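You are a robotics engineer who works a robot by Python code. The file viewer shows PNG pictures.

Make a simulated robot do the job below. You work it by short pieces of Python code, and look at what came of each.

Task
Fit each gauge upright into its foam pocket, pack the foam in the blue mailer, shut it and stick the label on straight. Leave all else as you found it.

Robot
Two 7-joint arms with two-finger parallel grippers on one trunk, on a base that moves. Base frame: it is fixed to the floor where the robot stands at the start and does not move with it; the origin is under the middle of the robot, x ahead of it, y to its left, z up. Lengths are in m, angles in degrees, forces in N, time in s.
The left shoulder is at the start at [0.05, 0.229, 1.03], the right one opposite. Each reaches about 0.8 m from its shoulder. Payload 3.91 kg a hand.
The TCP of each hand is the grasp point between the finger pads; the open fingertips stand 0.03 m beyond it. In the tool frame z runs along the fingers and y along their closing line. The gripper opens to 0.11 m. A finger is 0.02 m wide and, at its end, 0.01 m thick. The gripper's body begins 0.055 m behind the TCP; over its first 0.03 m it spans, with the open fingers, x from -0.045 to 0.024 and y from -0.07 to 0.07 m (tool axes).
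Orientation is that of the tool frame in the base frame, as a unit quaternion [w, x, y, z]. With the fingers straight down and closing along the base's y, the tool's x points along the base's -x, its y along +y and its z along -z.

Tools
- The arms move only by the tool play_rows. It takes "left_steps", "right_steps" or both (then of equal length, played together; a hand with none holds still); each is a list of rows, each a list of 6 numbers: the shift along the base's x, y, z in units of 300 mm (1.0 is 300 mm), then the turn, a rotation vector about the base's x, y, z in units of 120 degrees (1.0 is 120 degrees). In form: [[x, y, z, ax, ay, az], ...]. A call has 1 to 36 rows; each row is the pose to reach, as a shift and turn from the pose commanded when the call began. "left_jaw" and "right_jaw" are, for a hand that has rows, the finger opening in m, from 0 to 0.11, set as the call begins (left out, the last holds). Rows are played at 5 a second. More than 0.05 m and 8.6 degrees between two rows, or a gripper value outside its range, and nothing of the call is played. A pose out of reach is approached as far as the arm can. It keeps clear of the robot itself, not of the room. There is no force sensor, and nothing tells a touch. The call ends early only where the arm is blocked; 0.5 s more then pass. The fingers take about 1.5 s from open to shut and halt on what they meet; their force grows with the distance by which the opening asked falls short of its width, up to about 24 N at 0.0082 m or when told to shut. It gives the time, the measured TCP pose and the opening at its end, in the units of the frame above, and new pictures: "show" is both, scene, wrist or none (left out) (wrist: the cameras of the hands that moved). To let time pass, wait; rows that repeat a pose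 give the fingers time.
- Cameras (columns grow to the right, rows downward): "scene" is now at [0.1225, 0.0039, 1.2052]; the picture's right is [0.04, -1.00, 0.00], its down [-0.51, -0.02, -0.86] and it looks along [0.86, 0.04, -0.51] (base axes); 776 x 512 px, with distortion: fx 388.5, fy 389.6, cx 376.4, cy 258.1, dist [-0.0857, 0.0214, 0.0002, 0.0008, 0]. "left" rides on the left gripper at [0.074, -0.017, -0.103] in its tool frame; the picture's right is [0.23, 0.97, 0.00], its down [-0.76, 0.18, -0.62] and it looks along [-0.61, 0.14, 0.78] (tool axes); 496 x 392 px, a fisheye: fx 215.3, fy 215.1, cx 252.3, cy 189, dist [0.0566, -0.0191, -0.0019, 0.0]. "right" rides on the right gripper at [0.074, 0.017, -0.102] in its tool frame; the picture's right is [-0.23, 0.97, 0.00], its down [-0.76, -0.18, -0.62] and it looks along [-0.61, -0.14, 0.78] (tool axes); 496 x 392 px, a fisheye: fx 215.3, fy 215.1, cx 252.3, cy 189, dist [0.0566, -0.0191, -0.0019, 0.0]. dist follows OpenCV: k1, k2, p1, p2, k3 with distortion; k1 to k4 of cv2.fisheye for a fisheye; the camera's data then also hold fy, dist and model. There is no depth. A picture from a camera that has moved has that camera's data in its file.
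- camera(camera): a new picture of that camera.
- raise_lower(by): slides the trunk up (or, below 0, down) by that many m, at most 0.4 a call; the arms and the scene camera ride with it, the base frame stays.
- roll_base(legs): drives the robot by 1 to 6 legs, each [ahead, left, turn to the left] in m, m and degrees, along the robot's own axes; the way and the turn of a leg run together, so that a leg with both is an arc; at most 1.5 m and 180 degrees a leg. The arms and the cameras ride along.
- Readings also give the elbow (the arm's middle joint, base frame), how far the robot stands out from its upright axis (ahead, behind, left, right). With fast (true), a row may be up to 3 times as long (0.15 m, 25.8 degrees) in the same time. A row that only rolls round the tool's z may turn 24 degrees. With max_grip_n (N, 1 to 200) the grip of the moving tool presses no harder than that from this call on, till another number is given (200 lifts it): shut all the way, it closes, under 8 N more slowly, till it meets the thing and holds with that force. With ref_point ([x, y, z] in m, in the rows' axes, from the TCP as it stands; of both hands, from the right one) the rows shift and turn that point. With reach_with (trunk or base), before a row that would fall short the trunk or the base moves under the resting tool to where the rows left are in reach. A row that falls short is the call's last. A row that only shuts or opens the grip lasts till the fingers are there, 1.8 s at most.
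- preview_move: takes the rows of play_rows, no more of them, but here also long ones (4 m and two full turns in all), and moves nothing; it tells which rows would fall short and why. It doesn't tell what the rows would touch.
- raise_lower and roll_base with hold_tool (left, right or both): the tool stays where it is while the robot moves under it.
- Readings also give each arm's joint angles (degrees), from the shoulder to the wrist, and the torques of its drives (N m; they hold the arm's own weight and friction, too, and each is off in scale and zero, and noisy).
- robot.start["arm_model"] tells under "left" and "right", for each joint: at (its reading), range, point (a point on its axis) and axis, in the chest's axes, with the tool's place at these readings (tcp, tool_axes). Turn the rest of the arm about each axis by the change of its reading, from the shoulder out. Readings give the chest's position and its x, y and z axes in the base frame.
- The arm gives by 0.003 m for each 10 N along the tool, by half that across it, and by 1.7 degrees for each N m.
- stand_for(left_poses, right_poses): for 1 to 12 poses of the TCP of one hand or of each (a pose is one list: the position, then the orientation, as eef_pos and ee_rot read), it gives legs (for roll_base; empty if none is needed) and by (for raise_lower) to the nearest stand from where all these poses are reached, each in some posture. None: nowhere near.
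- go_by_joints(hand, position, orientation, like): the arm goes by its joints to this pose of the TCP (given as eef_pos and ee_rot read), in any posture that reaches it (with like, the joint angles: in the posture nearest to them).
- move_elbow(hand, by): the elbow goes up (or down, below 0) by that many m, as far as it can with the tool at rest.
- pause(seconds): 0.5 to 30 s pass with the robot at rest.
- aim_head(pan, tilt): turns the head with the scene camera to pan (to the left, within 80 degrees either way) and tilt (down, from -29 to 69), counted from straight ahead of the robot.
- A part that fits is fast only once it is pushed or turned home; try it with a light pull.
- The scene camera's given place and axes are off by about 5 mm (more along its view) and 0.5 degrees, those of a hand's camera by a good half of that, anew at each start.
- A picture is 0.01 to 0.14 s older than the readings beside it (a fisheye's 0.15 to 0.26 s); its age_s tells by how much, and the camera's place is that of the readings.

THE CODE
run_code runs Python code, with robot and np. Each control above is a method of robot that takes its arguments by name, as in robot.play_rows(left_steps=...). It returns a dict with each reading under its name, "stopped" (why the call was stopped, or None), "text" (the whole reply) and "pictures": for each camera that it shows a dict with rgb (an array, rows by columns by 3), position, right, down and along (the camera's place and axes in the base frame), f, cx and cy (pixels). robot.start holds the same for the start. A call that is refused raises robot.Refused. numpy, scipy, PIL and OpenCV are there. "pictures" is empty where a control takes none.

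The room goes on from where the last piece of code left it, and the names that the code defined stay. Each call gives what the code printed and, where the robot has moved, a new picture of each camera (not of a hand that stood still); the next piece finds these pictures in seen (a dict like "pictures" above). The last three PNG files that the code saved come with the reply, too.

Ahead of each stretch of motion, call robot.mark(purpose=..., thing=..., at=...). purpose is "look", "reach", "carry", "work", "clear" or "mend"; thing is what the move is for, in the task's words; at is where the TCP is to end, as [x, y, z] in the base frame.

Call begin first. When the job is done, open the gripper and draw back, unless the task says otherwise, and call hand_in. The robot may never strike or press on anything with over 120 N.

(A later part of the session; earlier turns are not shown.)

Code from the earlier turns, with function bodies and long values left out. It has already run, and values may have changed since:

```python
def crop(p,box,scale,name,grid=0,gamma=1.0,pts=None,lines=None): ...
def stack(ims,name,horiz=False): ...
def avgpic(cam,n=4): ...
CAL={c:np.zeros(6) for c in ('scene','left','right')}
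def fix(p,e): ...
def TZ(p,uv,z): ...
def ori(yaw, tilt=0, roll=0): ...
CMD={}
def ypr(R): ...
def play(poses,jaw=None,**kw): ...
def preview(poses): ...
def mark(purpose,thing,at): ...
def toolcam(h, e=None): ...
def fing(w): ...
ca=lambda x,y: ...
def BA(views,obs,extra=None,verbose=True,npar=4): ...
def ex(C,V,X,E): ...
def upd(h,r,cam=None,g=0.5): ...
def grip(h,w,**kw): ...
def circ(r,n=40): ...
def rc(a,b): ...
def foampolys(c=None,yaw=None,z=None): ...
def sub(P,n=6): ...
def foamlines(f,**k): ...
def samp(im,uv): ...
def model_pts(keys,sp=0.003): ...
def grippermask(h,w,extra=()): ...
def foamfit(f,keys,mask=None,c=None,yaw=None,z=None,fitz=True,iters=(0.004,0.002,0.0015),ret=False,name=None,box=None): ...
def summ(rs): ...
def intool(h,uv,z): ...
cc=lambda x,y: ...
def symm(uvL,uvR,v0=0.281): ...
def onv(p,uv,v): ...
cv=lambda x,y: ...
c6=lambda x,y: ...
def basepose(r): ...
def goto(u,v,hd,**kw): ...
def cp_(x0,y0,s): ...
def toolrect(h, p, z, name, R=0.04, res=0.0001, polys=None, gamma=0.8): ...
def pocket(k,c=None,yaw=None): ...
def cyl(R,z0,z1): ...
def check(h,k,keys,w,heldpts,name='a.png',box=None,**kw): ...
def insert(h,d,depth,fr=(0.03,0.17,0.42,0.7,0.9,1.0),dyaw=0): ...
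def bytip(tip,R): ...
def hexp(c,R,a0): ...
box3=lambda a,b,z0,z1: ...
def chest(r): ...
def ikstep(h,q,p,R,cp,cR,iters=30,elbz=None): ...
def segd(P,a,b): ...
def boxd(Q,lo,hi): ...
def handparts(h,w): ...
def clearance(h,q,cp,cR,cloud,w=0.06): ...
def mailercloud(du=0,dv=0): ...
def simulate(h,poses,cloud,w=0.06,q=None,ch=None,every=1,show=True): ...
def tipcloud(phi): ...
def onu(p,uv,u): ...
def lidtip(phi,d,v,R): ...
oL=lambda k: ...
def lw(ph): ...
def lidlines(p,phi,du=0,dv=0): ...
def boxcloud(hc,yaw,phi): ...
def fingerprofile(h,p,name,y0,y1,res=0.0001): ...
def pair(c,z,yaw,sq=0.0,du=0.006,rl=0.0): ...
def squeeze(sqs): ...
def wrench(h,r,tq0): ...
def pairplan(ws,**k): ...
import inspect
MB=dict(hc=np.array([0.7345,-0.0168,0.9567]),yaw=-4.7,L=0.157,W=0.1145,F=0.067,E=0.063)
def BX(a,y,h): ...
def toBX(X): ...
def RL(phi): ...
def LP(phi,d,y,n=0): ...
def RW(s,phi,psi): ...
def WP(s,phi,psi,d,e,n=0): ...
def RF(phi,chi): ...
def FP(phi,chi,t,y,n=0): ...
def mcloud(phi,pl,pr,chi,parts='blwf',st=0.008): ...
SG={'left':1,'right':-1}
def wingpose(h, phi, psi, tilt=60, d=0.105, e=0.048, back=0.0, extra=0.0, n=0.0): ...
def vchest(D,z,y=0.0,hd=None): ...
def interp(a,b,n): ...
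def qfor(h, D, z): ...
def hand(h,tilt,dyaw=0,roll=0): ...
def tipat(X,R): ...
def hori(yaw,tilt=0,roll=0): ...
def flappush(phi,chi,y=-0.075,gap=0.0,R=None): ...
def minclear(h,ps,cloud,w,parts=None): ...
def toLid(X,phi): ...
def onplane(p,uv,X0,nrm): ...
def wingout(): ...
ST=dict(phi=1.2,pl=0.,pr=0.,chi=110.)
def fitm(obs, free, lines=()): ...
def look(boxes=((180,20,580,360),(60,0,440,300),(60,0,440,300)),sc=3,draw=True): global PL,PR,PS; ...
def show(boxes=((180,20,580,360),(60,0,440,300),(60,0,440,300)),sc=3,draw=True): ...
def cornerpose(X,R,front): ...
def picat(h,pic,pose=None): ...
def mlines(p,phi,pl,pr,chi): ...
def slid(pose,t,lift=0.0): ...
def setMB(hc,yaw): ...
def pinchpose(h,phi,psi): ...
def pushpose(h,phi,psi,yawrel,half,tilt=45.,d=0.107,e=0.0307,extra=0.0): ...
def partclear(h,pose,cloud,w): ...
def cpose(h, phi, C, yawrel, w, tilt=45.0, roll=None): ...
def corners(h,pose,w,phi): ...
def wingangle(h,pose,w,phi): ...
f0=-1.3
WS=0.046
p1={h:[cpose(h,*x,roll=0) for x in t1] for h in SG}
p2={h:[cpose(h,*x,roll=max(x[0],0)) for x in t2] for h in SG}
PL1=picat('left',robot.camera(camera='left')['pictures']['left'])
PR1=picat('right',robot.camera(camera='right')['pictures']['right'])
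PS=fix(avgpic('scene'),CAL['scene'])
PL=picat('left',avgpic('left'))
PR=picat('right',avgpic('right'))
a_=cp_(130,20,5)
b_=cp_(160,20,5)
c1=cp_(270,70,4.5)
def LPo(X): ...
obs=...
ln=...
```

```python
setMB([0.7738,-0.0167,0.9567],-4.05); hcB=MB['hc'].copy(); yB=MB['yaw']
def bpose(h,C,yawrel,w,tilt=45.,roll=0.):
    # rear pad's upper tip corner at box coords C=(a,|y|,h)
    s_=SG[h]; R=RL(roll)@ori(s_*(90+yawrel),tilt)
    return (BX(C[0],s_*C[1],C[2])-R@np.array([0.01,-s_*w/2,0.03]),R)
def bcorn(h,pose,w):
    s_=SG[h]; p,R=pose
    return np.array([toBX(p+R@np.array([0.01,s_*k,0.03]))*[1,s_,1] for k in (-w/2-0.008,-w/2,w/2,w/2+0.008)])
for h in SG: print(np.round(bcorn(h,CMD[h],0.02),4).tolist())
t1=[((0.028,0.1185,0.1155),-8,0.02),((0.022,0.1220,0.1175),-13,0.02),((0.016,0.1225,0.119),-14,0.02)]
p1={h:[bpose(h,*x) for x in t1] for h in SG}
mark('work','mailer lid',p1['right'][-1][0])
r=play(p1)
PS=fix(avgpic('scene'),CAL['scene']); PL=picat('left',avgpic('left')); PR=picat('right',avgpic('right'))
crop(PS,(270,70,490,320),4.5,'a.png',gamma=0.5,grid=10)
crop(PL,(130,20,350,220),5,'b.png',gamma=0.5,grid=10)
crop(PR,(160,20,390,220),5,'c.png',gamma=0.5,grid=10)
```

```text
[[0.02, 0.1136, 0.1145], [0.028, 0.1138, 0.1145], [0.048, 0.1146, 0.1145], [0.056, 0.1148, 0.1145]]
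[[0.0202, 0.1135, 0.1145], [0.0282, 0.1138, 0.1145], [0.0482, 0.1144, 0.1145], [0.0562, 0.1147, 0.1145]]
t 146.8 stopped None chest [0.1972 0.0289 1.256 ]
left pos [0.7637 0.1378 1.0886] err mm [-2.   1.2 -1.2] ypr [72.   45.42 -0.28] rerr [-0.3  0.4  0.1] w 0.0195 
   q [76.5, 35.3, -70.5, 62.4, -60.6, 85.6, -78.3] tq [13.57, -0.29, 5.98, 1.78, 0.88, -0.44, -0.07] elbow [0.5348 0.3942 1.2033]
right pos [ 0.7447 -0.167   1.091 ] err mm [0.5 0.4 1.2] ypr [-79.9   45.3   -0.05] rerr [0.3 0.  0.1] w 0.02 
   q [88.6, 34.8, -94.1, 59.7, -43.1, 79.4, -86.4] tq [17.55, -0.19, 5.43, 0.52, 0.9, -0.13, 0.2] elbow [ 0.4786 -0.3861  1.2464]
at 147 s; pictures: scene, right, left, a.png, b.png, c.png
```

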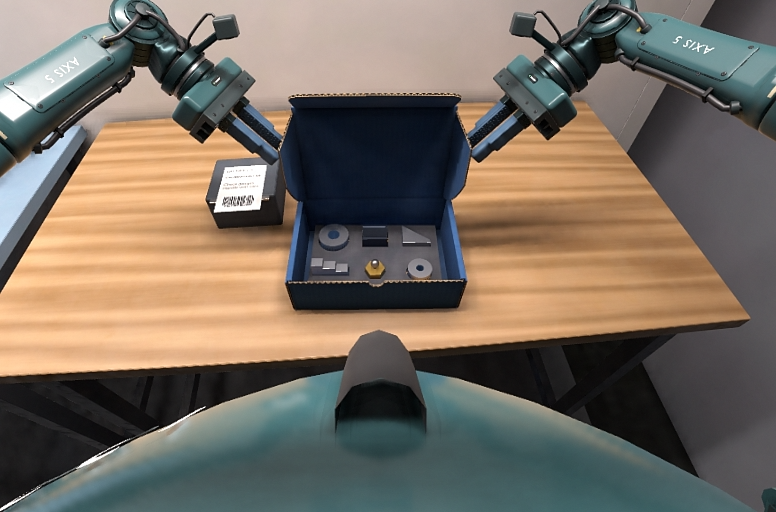

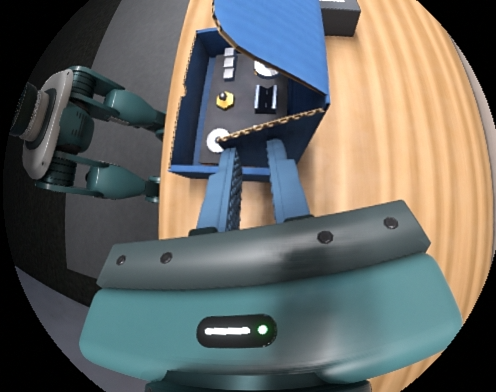

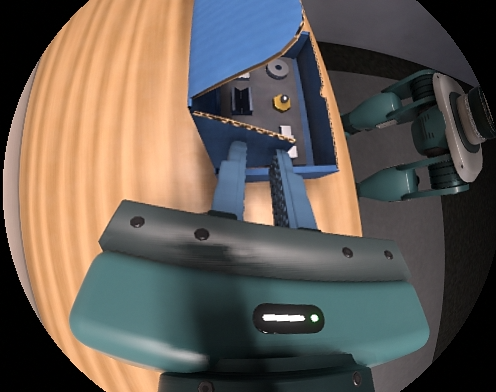

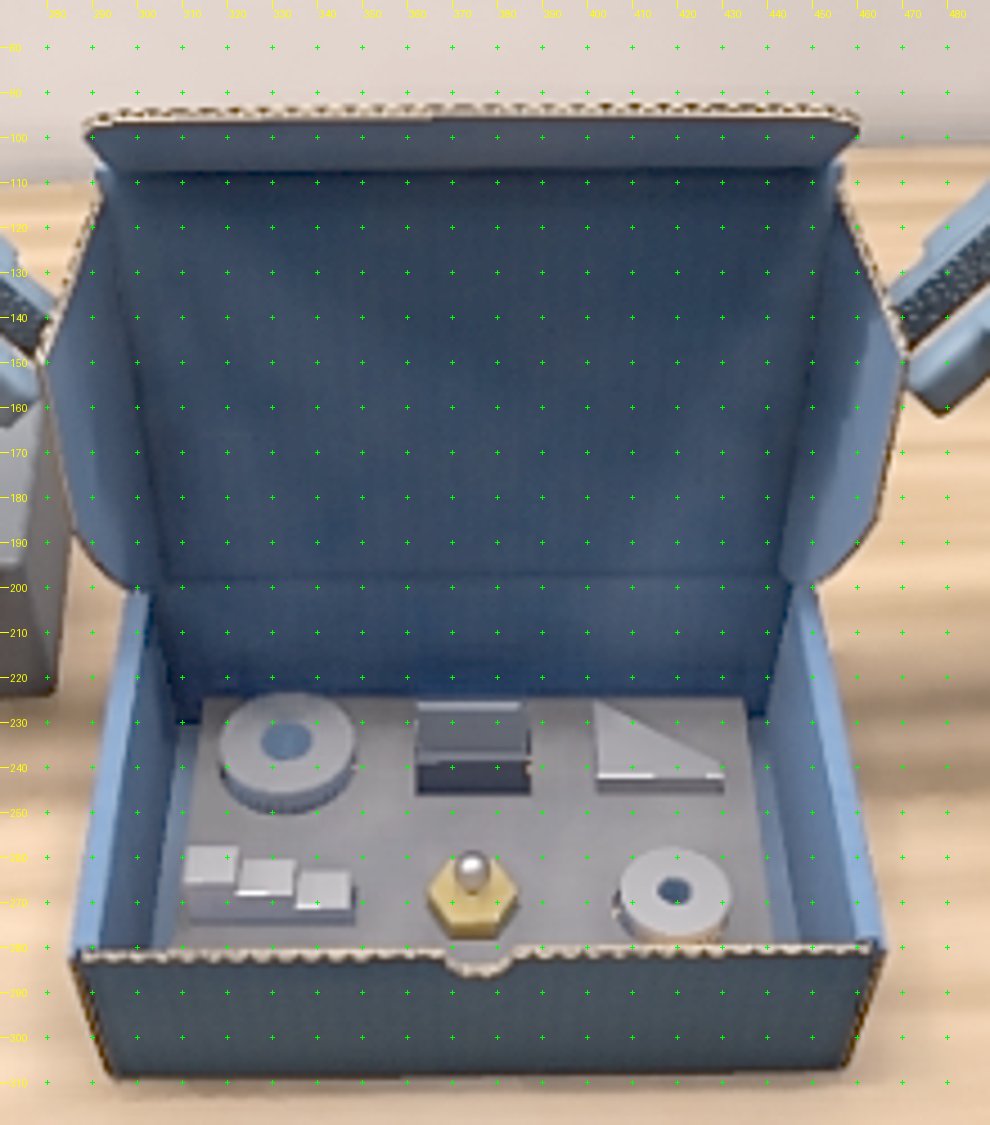

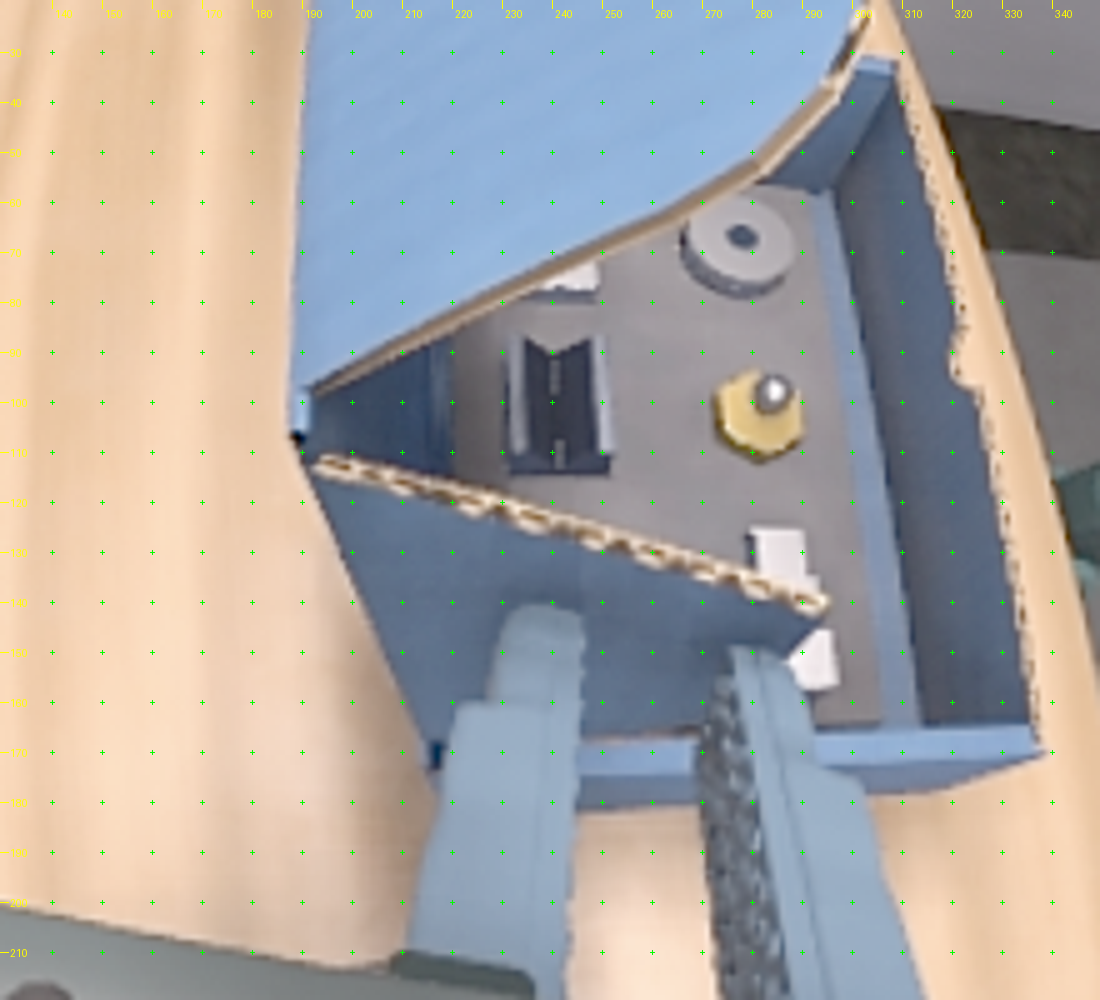

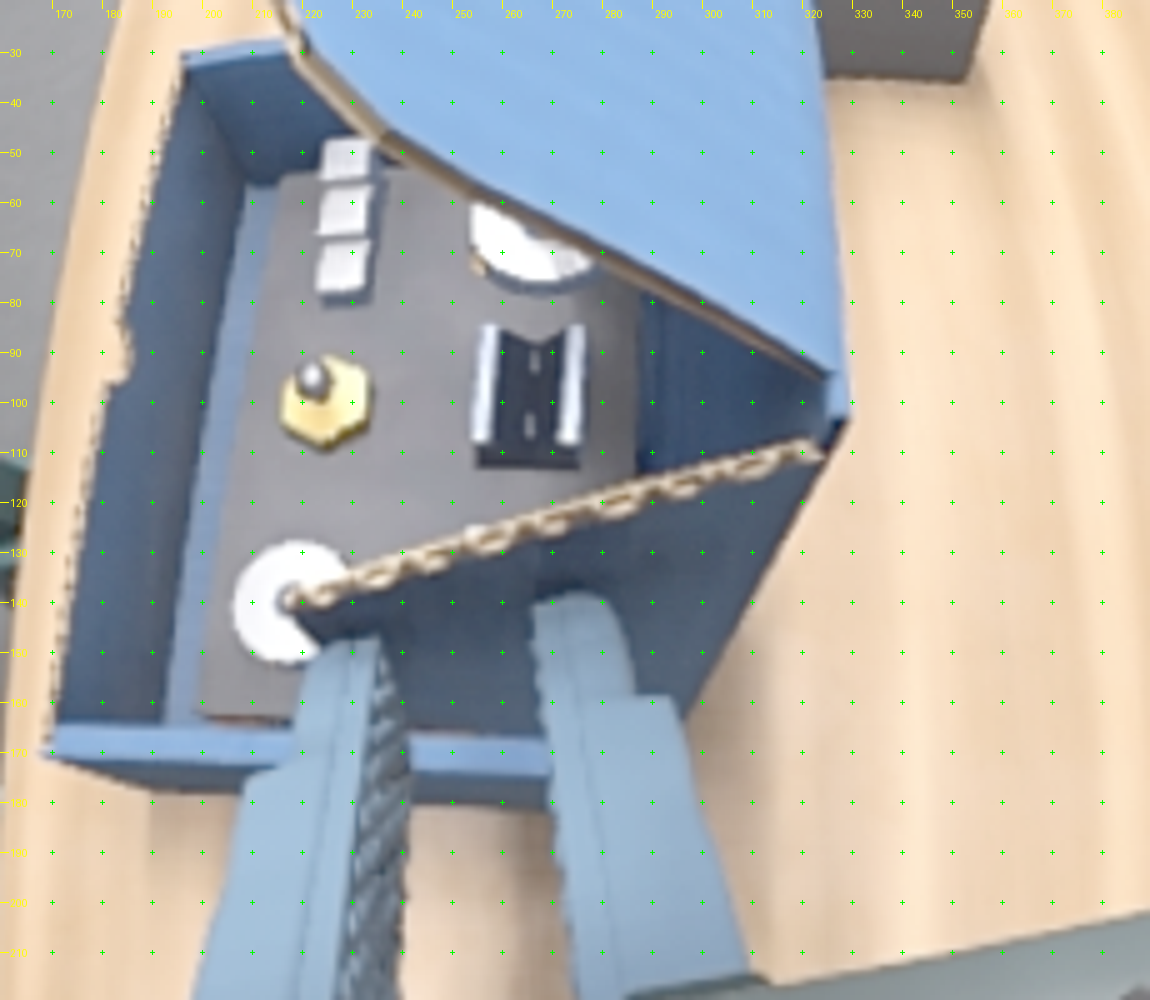

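```python
ST.update(phi=-5.,pl=76.,pr=76.)
obs=[(PL,a_(826,606),lambda:LPo(WP(1,ST['phi'],ST['pl'],.128,.064))),(PR,b_(280,603),lambda:LPo(WP(-1,ST['phi'],ST['pr'],.128,.064))),
     (PL,a_(316,461),lambda:LPo(WP(1,ST['phi'],ST['pl'],.152,.003))),(PR,b_(820,448),lambda:LPo(WP(-1,ST['phi'],ST['pr'],.152,.003))),
     (PL,a_(430,742),lambda:LPo(LP(ST['phi'],0.002,.1155,0.0015))),
     (PL,a_(893,58),lambda:BX(.163,-.127,0)),(PR,b_(183,52),lambda:BX(.163,.127,0)),(PL,a_(1046,755),lambda:BX(.163,.127,0)),(PR,b_(40,757),lambda:BX(.163,-.127,0))]
fitm(obs,['u','v','yaw','phi','pl','pr','off'])
for h in SG: print(h,np.round(corners(h,(CMD[h][0]-(BX(-1,0,0)-BX(0,0,0))*ST['off'],CMD[h][1]),0.02,ST['phi']),4).tolist())
for xy in [(250,578),(700,573)]: print(np.round(toBX(TZ(PS,c1(*xy),0.9567)),4))
```

```text
{'u': 0.7749, 'v': -0.017, 'yaw': -3.9181, 'phi': -6.0279, 'pl': 78.7904, 'pr': 78.429, 'off': 0.0033} res [-0.7 -0.2  1.3 -0.2  0.9  2.4 -0.9  2.4  0.3 -0.5  0.8 -0.5  0.5 -1.  -0.  -0.5  0.1 -0.5]
left [[-0.0248, 0.1208, 0.117], [-0.0326, 0.1227, 0.1162], [-0.0518, 0.1276, 0.1142], [-0.0596, 0.1296, 0.1134]]
right [[-0.0254, 0.1204, 0.117], [-0.0331, 0.1223, 0.1162], [-0.0524, 0.1271, 0.1141], [-0.0601, 0.129, 0.1133]]
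[-0.0013  0.0835  0.    ]
[-0.0017 -0.0826  0.    ]
at 147 s; pictures: none, as the robot has not moved
```

```python
hcL=MB['hc']+(BX(-1,0,0)-BX(0,0,0))*ST['off']; yL=MB['yaw']
setMB(hcL,yL); f0=ST['phi']
t2=[(f0,(-0.004,0.1210,0.119),-10,WS),(f0,(0.0075,0.1195,0.121),-8.5,WS),(f0,(0.009,0.1185,0.1215),-9,WS)]
p2={h:[cpose(h,*x,roll=0) for x in t2] for h in SG}
for x,pp in zip(t2,p2['left']): print(np.round(corners('left',pp,x[3],x[0])[:,:2],4).tolist(),wingangle('left',pp,x[3],x[0]))
mark('work','mailer lid',p2['right'][-1][0])
r=play(p2,jaw={'left':WS,'right':WS})
def look2(b0=(270,70,490,320),b1=(130,20,350,220),b2=(160,20,390,220),s0=4.5,s1=5,draw=False):
    global PS,PL,PR,c1,a_,b_
    PS=fix(avgpic('scene'),CAL['scene']); PL=picat('left',avgpic('left')); PR=picat('right',avgpic('right'))
    L=lambda p: mlines(p,ST['phi'],ST['pl'],ST['pr'],ST['chi']) if draw else None
    crop(PS,b0,s0,'a.png',gamma=0.5,grid=10,lines=L(PS)); crop(PL,b1,s1,'b.png',gamma=0.5,grid=10,lines=L(PL)); crop(PR,b2,s1,'c.png',gamma=0.5,grid=10,lines=L(PR))
    c1=cp_(b0[0],b0[1],s0); a_=cp_(b1[0],b1[1],s1); b_=cp_(b2[0],b2[1],s1)
ST.update(pl=76.,pr=76.)
look2(draw=True)
```

```text
[[0.0038, 0.1196], [-0.004, 0.121], [-0.0491, 0.129], [-0.0569, 0.1304]] [38.7 75.2 75.8]
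[[0.0154, 0.1183], [0.0075, 0.1195], [-0.0377, 0.1263], [-0.0456, 0.1275]] [74.7 75.9]
[[0.0169, 0.1172], [0.009, 0.1185], [-0.0362, 0.1257], [-0.044, 0.1269]] [75. 76.]
t 147.9 stopped None chest [0.197  0.0289 1.2559]
left pos [0.7915 0.1335 1.0896] err mm [-0.4  1.3 -1.1] ypr [77.26 45.33 -0.19] rerr [-0.3  0.3  0.2] w 0.0459 
   q [77.7, 32.1, -70.5, 56.1, -61.7, 84.0, -77.0] tq [13.93, 0.48, 6.06, 2.6, 0.82, -0.22, -0.04] elbow [0.5406 0.3775 1.2055]
right pos [ 0.7712 -0.1672  1.0913] err mm [-0.2 -0.1  0.6] ypr [-84.92  44.85   0.24] rerr [-0.2  0.2 -0. ] w 0.0462 
   q [88.5, 30.8, -93.8, 52.2, -43.4, 78.9, -84.6] tq [18.09, -0.47, 5.48, -0.84, 0.81, -0.12, 0.11] elbow [ 0.4922 -0.3673  1.2478]
at 148 s; pictures: scene, right, left, a.png, b.png, c.png
```

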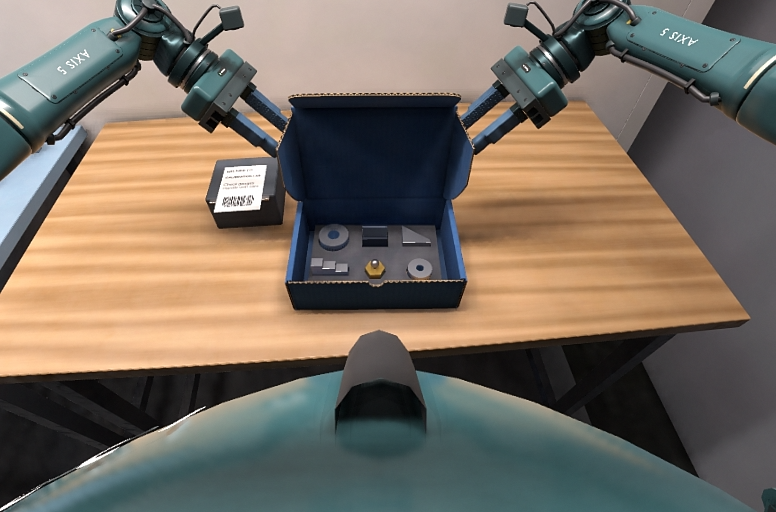

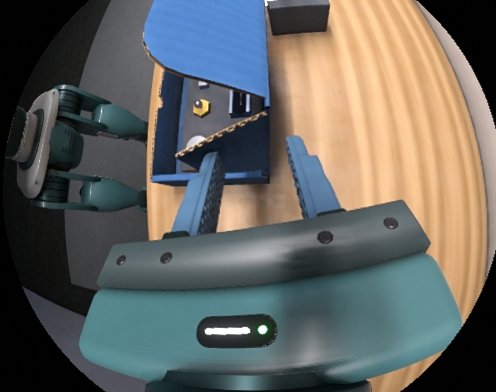

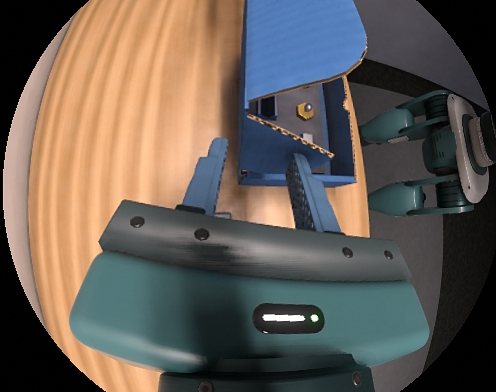

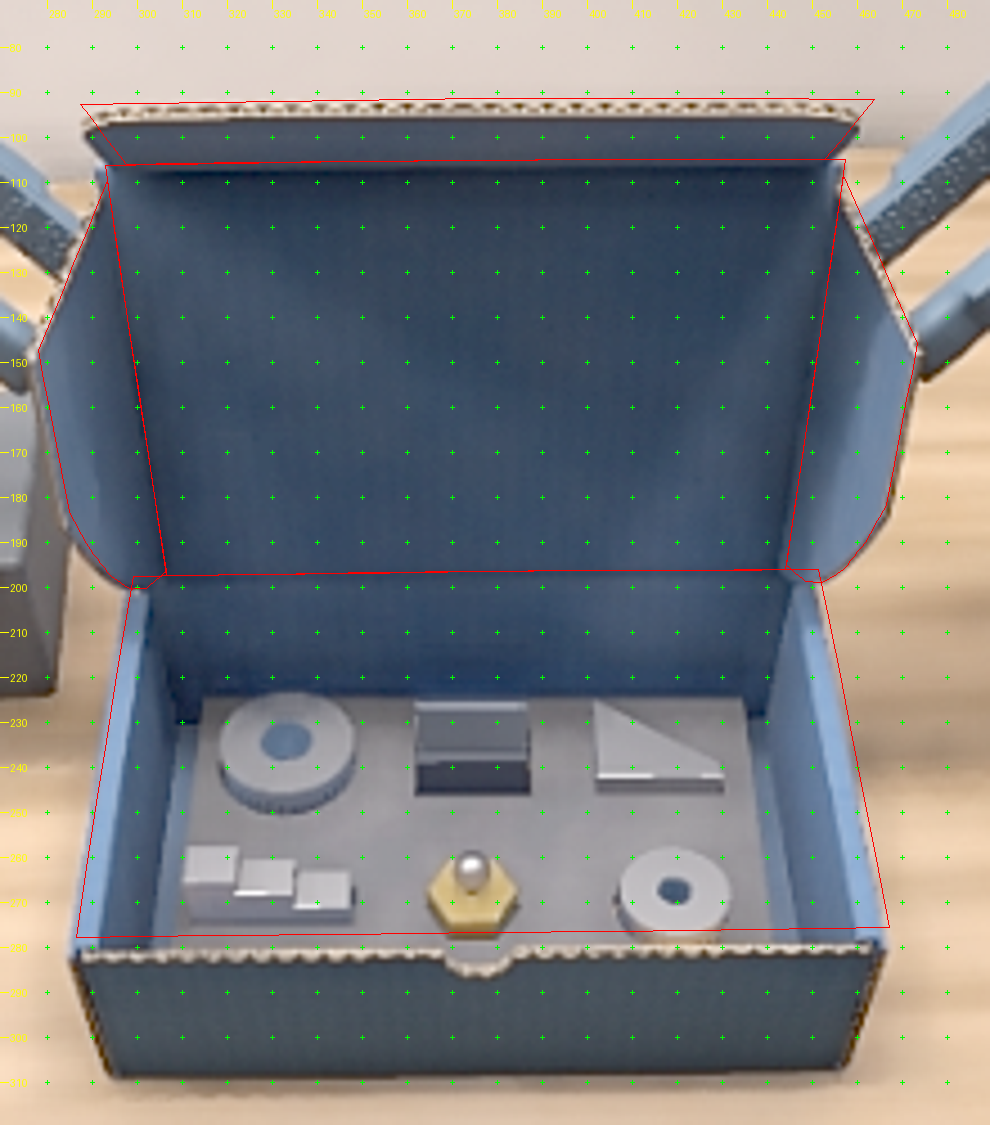

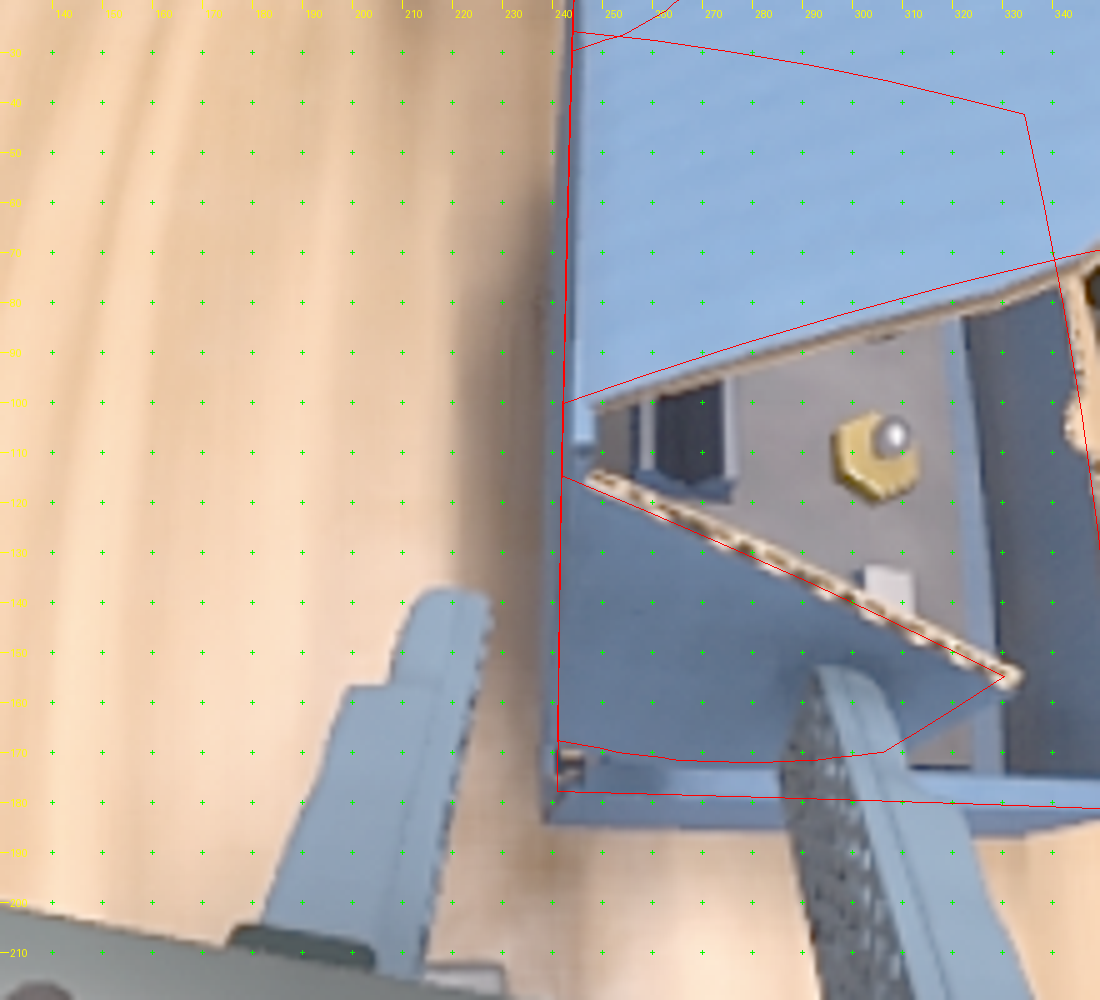

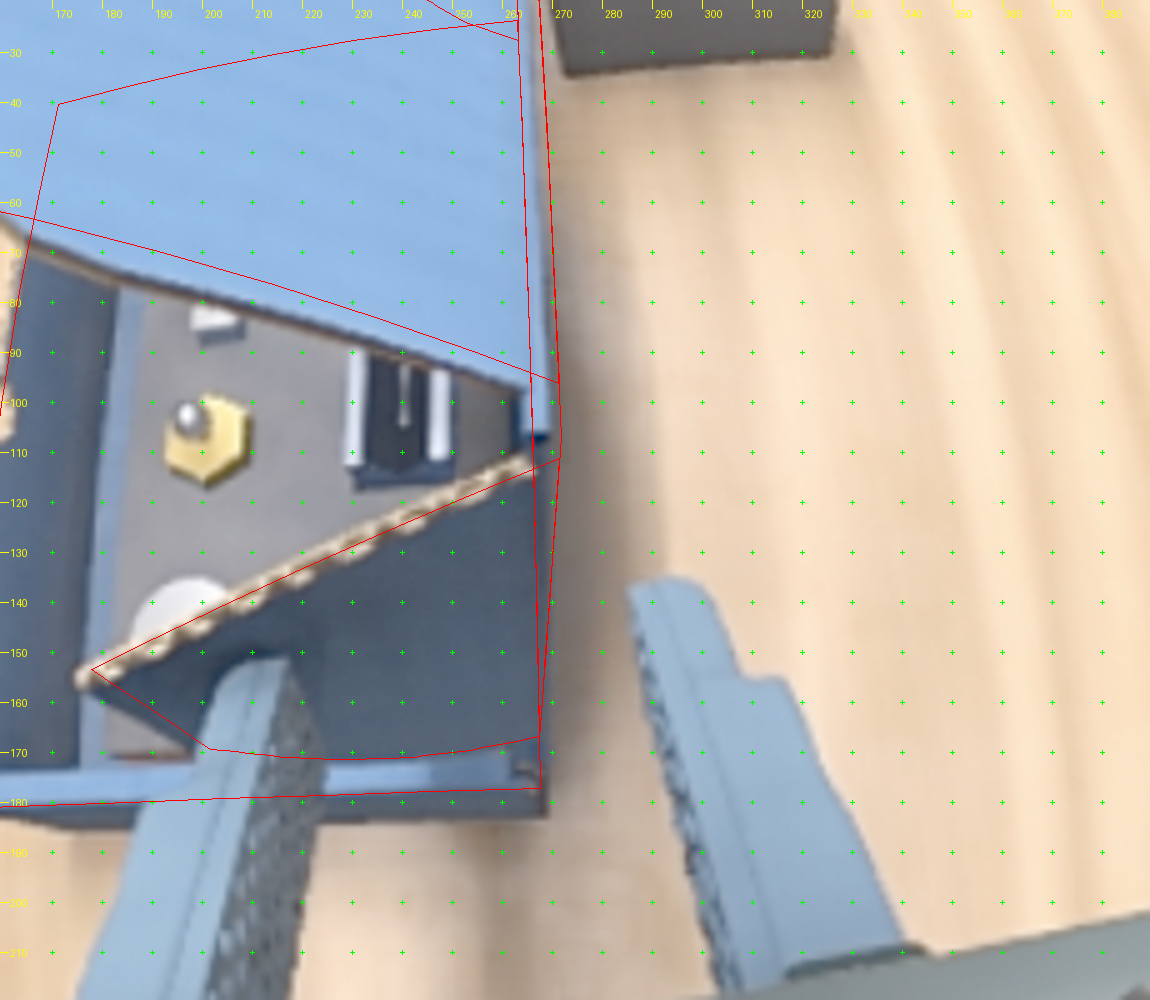

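```python
def straddle(h,phi,psi=97.,roll=None,yawrel=-15.,w=None,dF=0.121,gap=0.0017):
    w=WS if w is None else w; s_=SG[h]
    roll=(phi if phi<10 else 10+0.6*(phi-10)) if roll is None else roll
    C=np.array([0.002,0.0995,0.115])
    for it in range(6):
        p,R=cpose(h,phi,C,yawrel,w,roll=roll)
        E=np.array([toLid(p+R@np.array([x,-s_*w/2,0.03]),phi)*[1,s_,1] for x in np.linspace(-0.01,0.01,21)]); E=E[E[:,1]<0.1145]
        F=toLid(p+R@np.array([0.01,s_*w/2,0.03]),phi)*[1,s_,1]
        C+=[gap-E[:,0].min(),0.116+(-F[0])*np.tan(np.radians(90-psi))-F[1],dF-F[2]]
    return cpose(h,phi,C,yawrel,w,roll=roll)
hcB=np.array([0.7738,-0.017,0.9567]); yB=-4.0
p3={h:[] for h in SG}
setMB(hcL,yL)
for x in [(-5.5,(0.008,0.1115,0.1215),-11.5,WS),(-5,(0.005,0.1045,0.1215),-14,WS)]:
    for h in SG: p3[h].append(cpose(h,*x,roll=0))
for k,ph in [(0.4,-3),(0.9,0),(1,4.5),(1,10),(1,16),(1,22),(1,27),(1,30.5),(1,32)]:
    setMB(hcL+(hcB-hcL)*k,yL+(yB-yL)*k)
    for h in SG: p3[h].append(straddle(h,ph,roll=None if ph>0 else 0))
for ph in (10,32,45,58):
    pp=straddle('left',ph); print(ph,np.round(corners('left',pp,WS,ph),4).tolist(),sorted(partclear('left',pp,mcloud(ph,0,0,52,'bf'),WS).items(),key=lambda k:k[1])[:3])
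p4={h:[straddle(h,ph) for ph in (35,40,46,52,56,58)] for h in SG}
pp={h:p3[h]+p4[h] for h in SG}
simulate('right',pp['right'],mcloud(5,0,0,54,'b'),WS,every=4); preview(pp)
mark('work','mailer lid',p3['right'][-1][0])
r=play(p3)
ST.update(phi=32.,pl=96.,pr=96.,chi=52.,off=0.)
look()
```

```text
10 [[0.0094, 0.0968, 0.121], [0.0017, 0.0988, 0.121], [-0.0427, 0.1108, 0.121], [-0.0505, 0.1128, 0.121]] [('f-', 0.0187), ('t-', 0.0216), ('f+', 0.0396)]
32 [[0.0093, 0.0968, 0.113], [0.0017, 0.0989, 0.1142], [-0.0422, 0.1108, 0.121], [-0.0498, 0.1129, 0.1222]] [('f-', 0.026), ('t-', 0.0294), ('f+', 0.0384)]
45 [[0.0092, 0.0969, 0.1084], [0.0017, 0.099, 0.1103], [-0.0414, 0.1109, 0.121], [-0.0489, 0.113, 0.1229]] [('f-', 0.0308), ('t-', 0.0342), ('f+', 0.0378)]
58 [[0.0102, 0.0972, 0.1038], [0.0029, 0.0993, 0.1064], [-0.0391, 0.1112, 0.121], [-0.0464, 0.1133, 0.1235]] [('t+', 0.0156), ('f+', 0.0319), ('f-', 0.0364)]
0 [ 0.771 -0.161  1.091] e0.000 q [ 88  29 -94  51 -43  81 -87] elb [ 0.5  -0.36  1.25] {'t-': 0.106, 't+': 0.109, 'f-': 0.124}
4 [ 0.741 -0.147  1.09 ] e0.000 q [ 89  36 -94  66 -46  74 -85] elb [ 0.48 -0.39  1.25] {'t-': 0.103, 't+': 0.107, 'f-': 0.119}
8 [ 0.695 -0.144  1.069] e0.000 q [ 88  49 -96  92 -57  53 -85] elb [ 0.43 -0.44  1.25] {'t-': 0.073, 'f-': 0.089, 't+': 0.092}
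12 [ 0.674 -0.143  1.049] e0.000 q [ 86  54 -98 102 -65  42 -84] elb [ 0.41 -0.46  1.24] {'t-': 0.05, 'f-': 0.065, 't+': 0.076}
16 [ 0.656 -0.142  1.017] e0.000 q [  83   58 -103  110  -78   28  -83] elb [ 0.39 -0.47  1.23] {'t-': 0.016, 'f-': 0.032, 't+': 0.05}
17 rows; every row is in reach
t 150.6 stopped None chest [0.1966 0.0288 1.2577]
left pos [0.7039 0.1201 1.0613] err mm [-1.  -0.2 -0.3] ypr [69.93 40.9  22.52] rerr [-0.  -0.1  0.2] w 0.0462 
   q [67.4, 50.9, -70.1, 98.0, -75.7, 59.1, -76.2] tq [8.66, 2.14, 5.81, 2.25, 0.42, -0.24, -0.06] elbow [0.4803 0.4667 1.1841]
right pos [ 0.6862 -0.1442  1.0617] err mm [-0.3 -0.8  0.1] ypr [-77.52  40.62 -22.46] rerr [-0.2 -0.1  0.1] w 0.0463 
   q [87.8, 51.0, -97.4, 96.0, -59.4, 48.7, -84.7] tq [13.71, -1.03, 6.45, 0.28, 0.61, -0.46, 0.17] elbow [ 0.4191 -0.4448  1.2495]
at 151 s; pictures: scene, right, left, a.png, b.png, c.png
```

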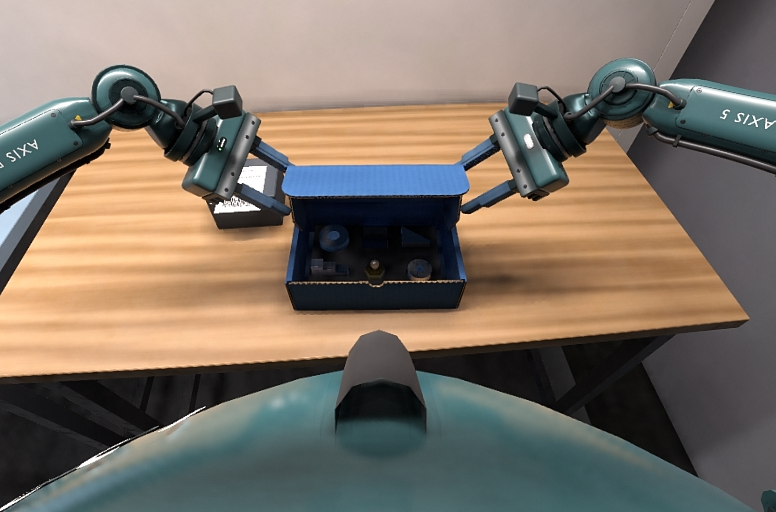

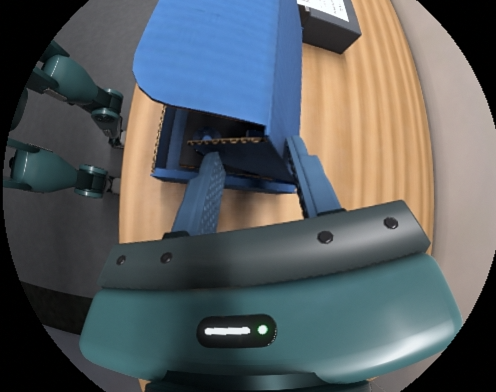

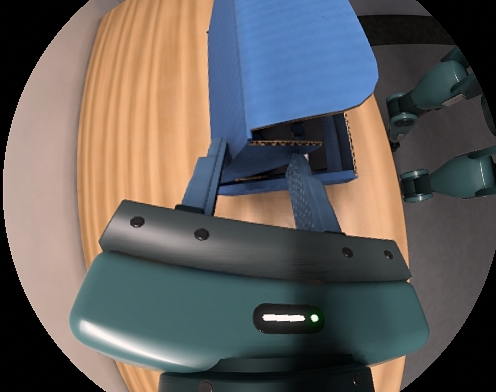

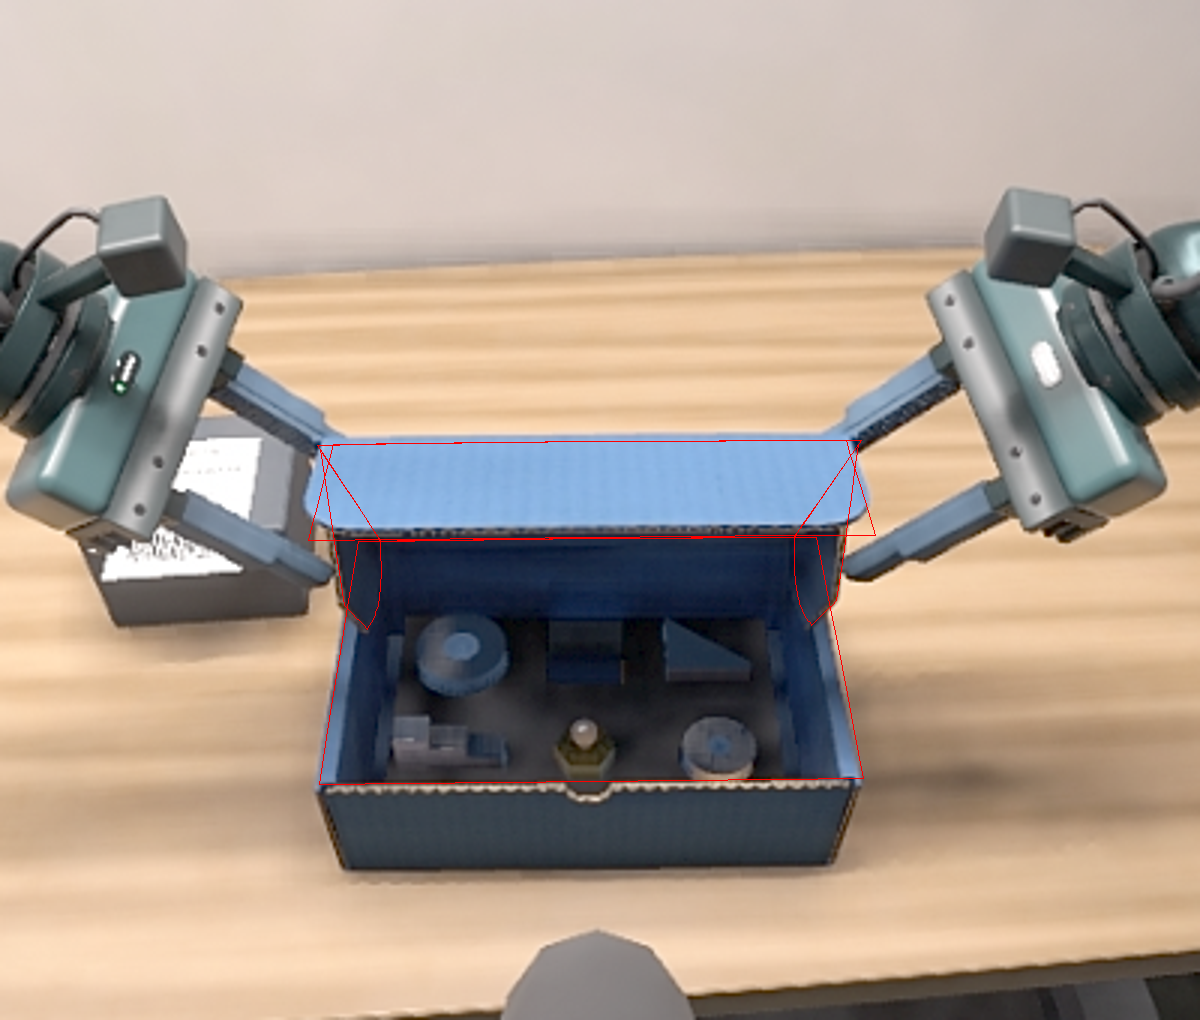

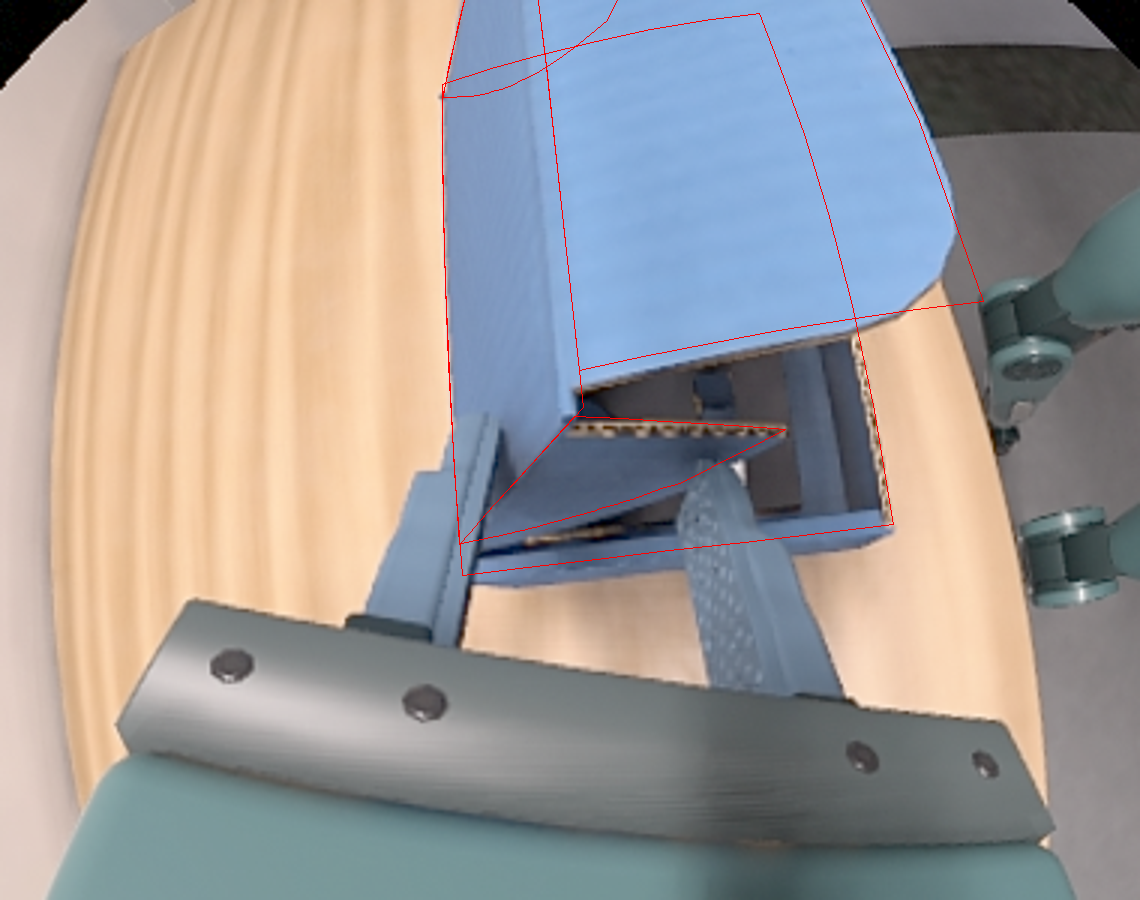

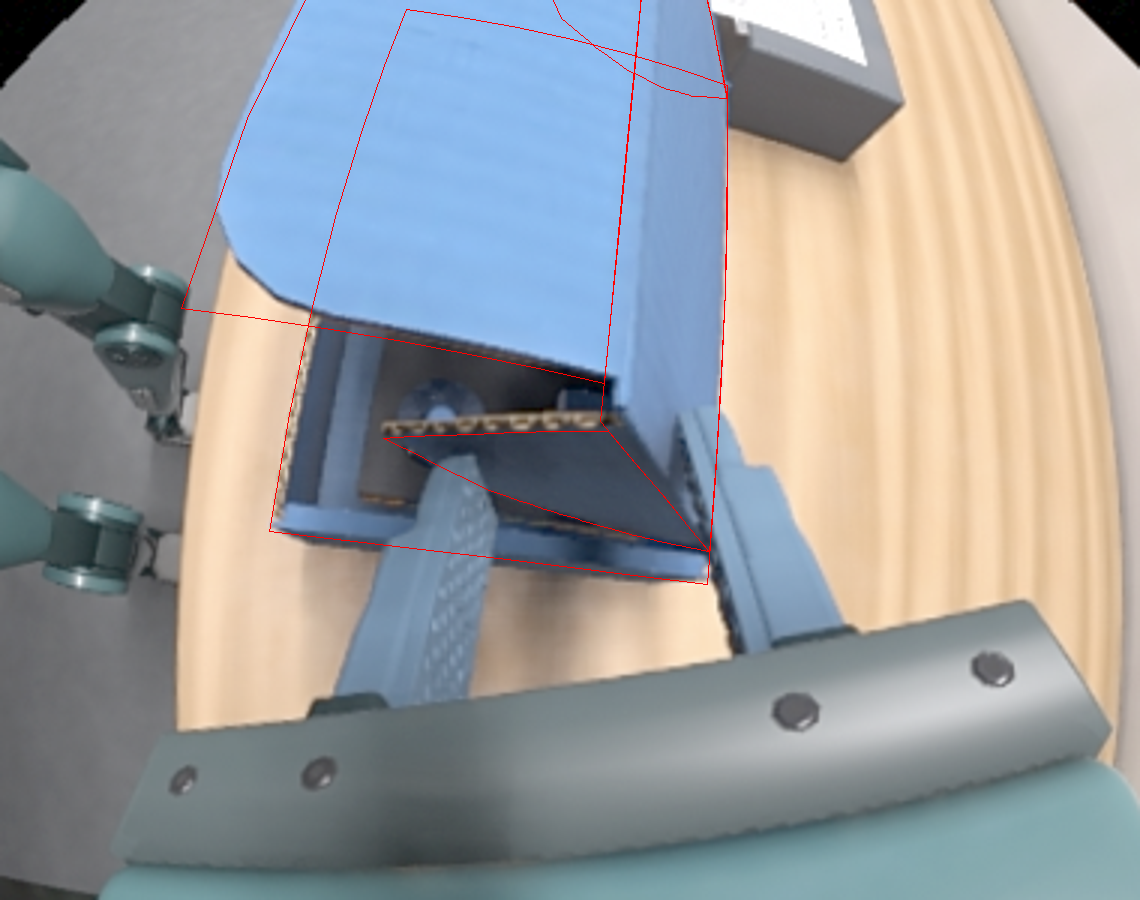

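```python
p4={h:[straddle(h,ph) for ph in (35,40,46,52,56,58)] for h in SG}
mark('work','mailer lid',p4['right'][-1][0])
r=play(p4)
ST.update(phi=58.)
look2(b0=(250,170,500,330),b1=(150,0,420,220),b2=(90,0,360,220),s0=4.5,s1=4.2,draw=True)
```

```text
t 152.1 stopped None chest [0.1965 0.0289 1.2581]
left pos [0.674  0.1233 1.017 ] err mm [-0.2  0.5 -0.2] ypr [67.08 39.75 37.66] rerr [-0.2 -0.3 -0. ] w 0.0463 
   q [59.3, 58.6, -74.2, 111.4, -91.7, 39.2, -77.0] tq [7.24, 2.83, 5.11, 2.97, 0.34, -0.36, 0.07] elbow [0.4411 0.4926 1.1721]
right pos [ 0.6548 -0.1412  1.0185] err mm [-0.9  0.4  1.3] ypr [-74.95  39.16 -37.3 ] rerr [-0.2 -0.1 -0.1] w 0.0463 
   q [84.5, 57.9, -104.7, 109.7, -77.9, 27.3, -82.7] tq [11.77, 0.1, 6.02, 1.27, 0.36, -0.61, 0.19] elbow [ 0.3895 -0.472   1.2334]
at 152 s; pictures: scene, right, left, a.png, b.png, c.png
```

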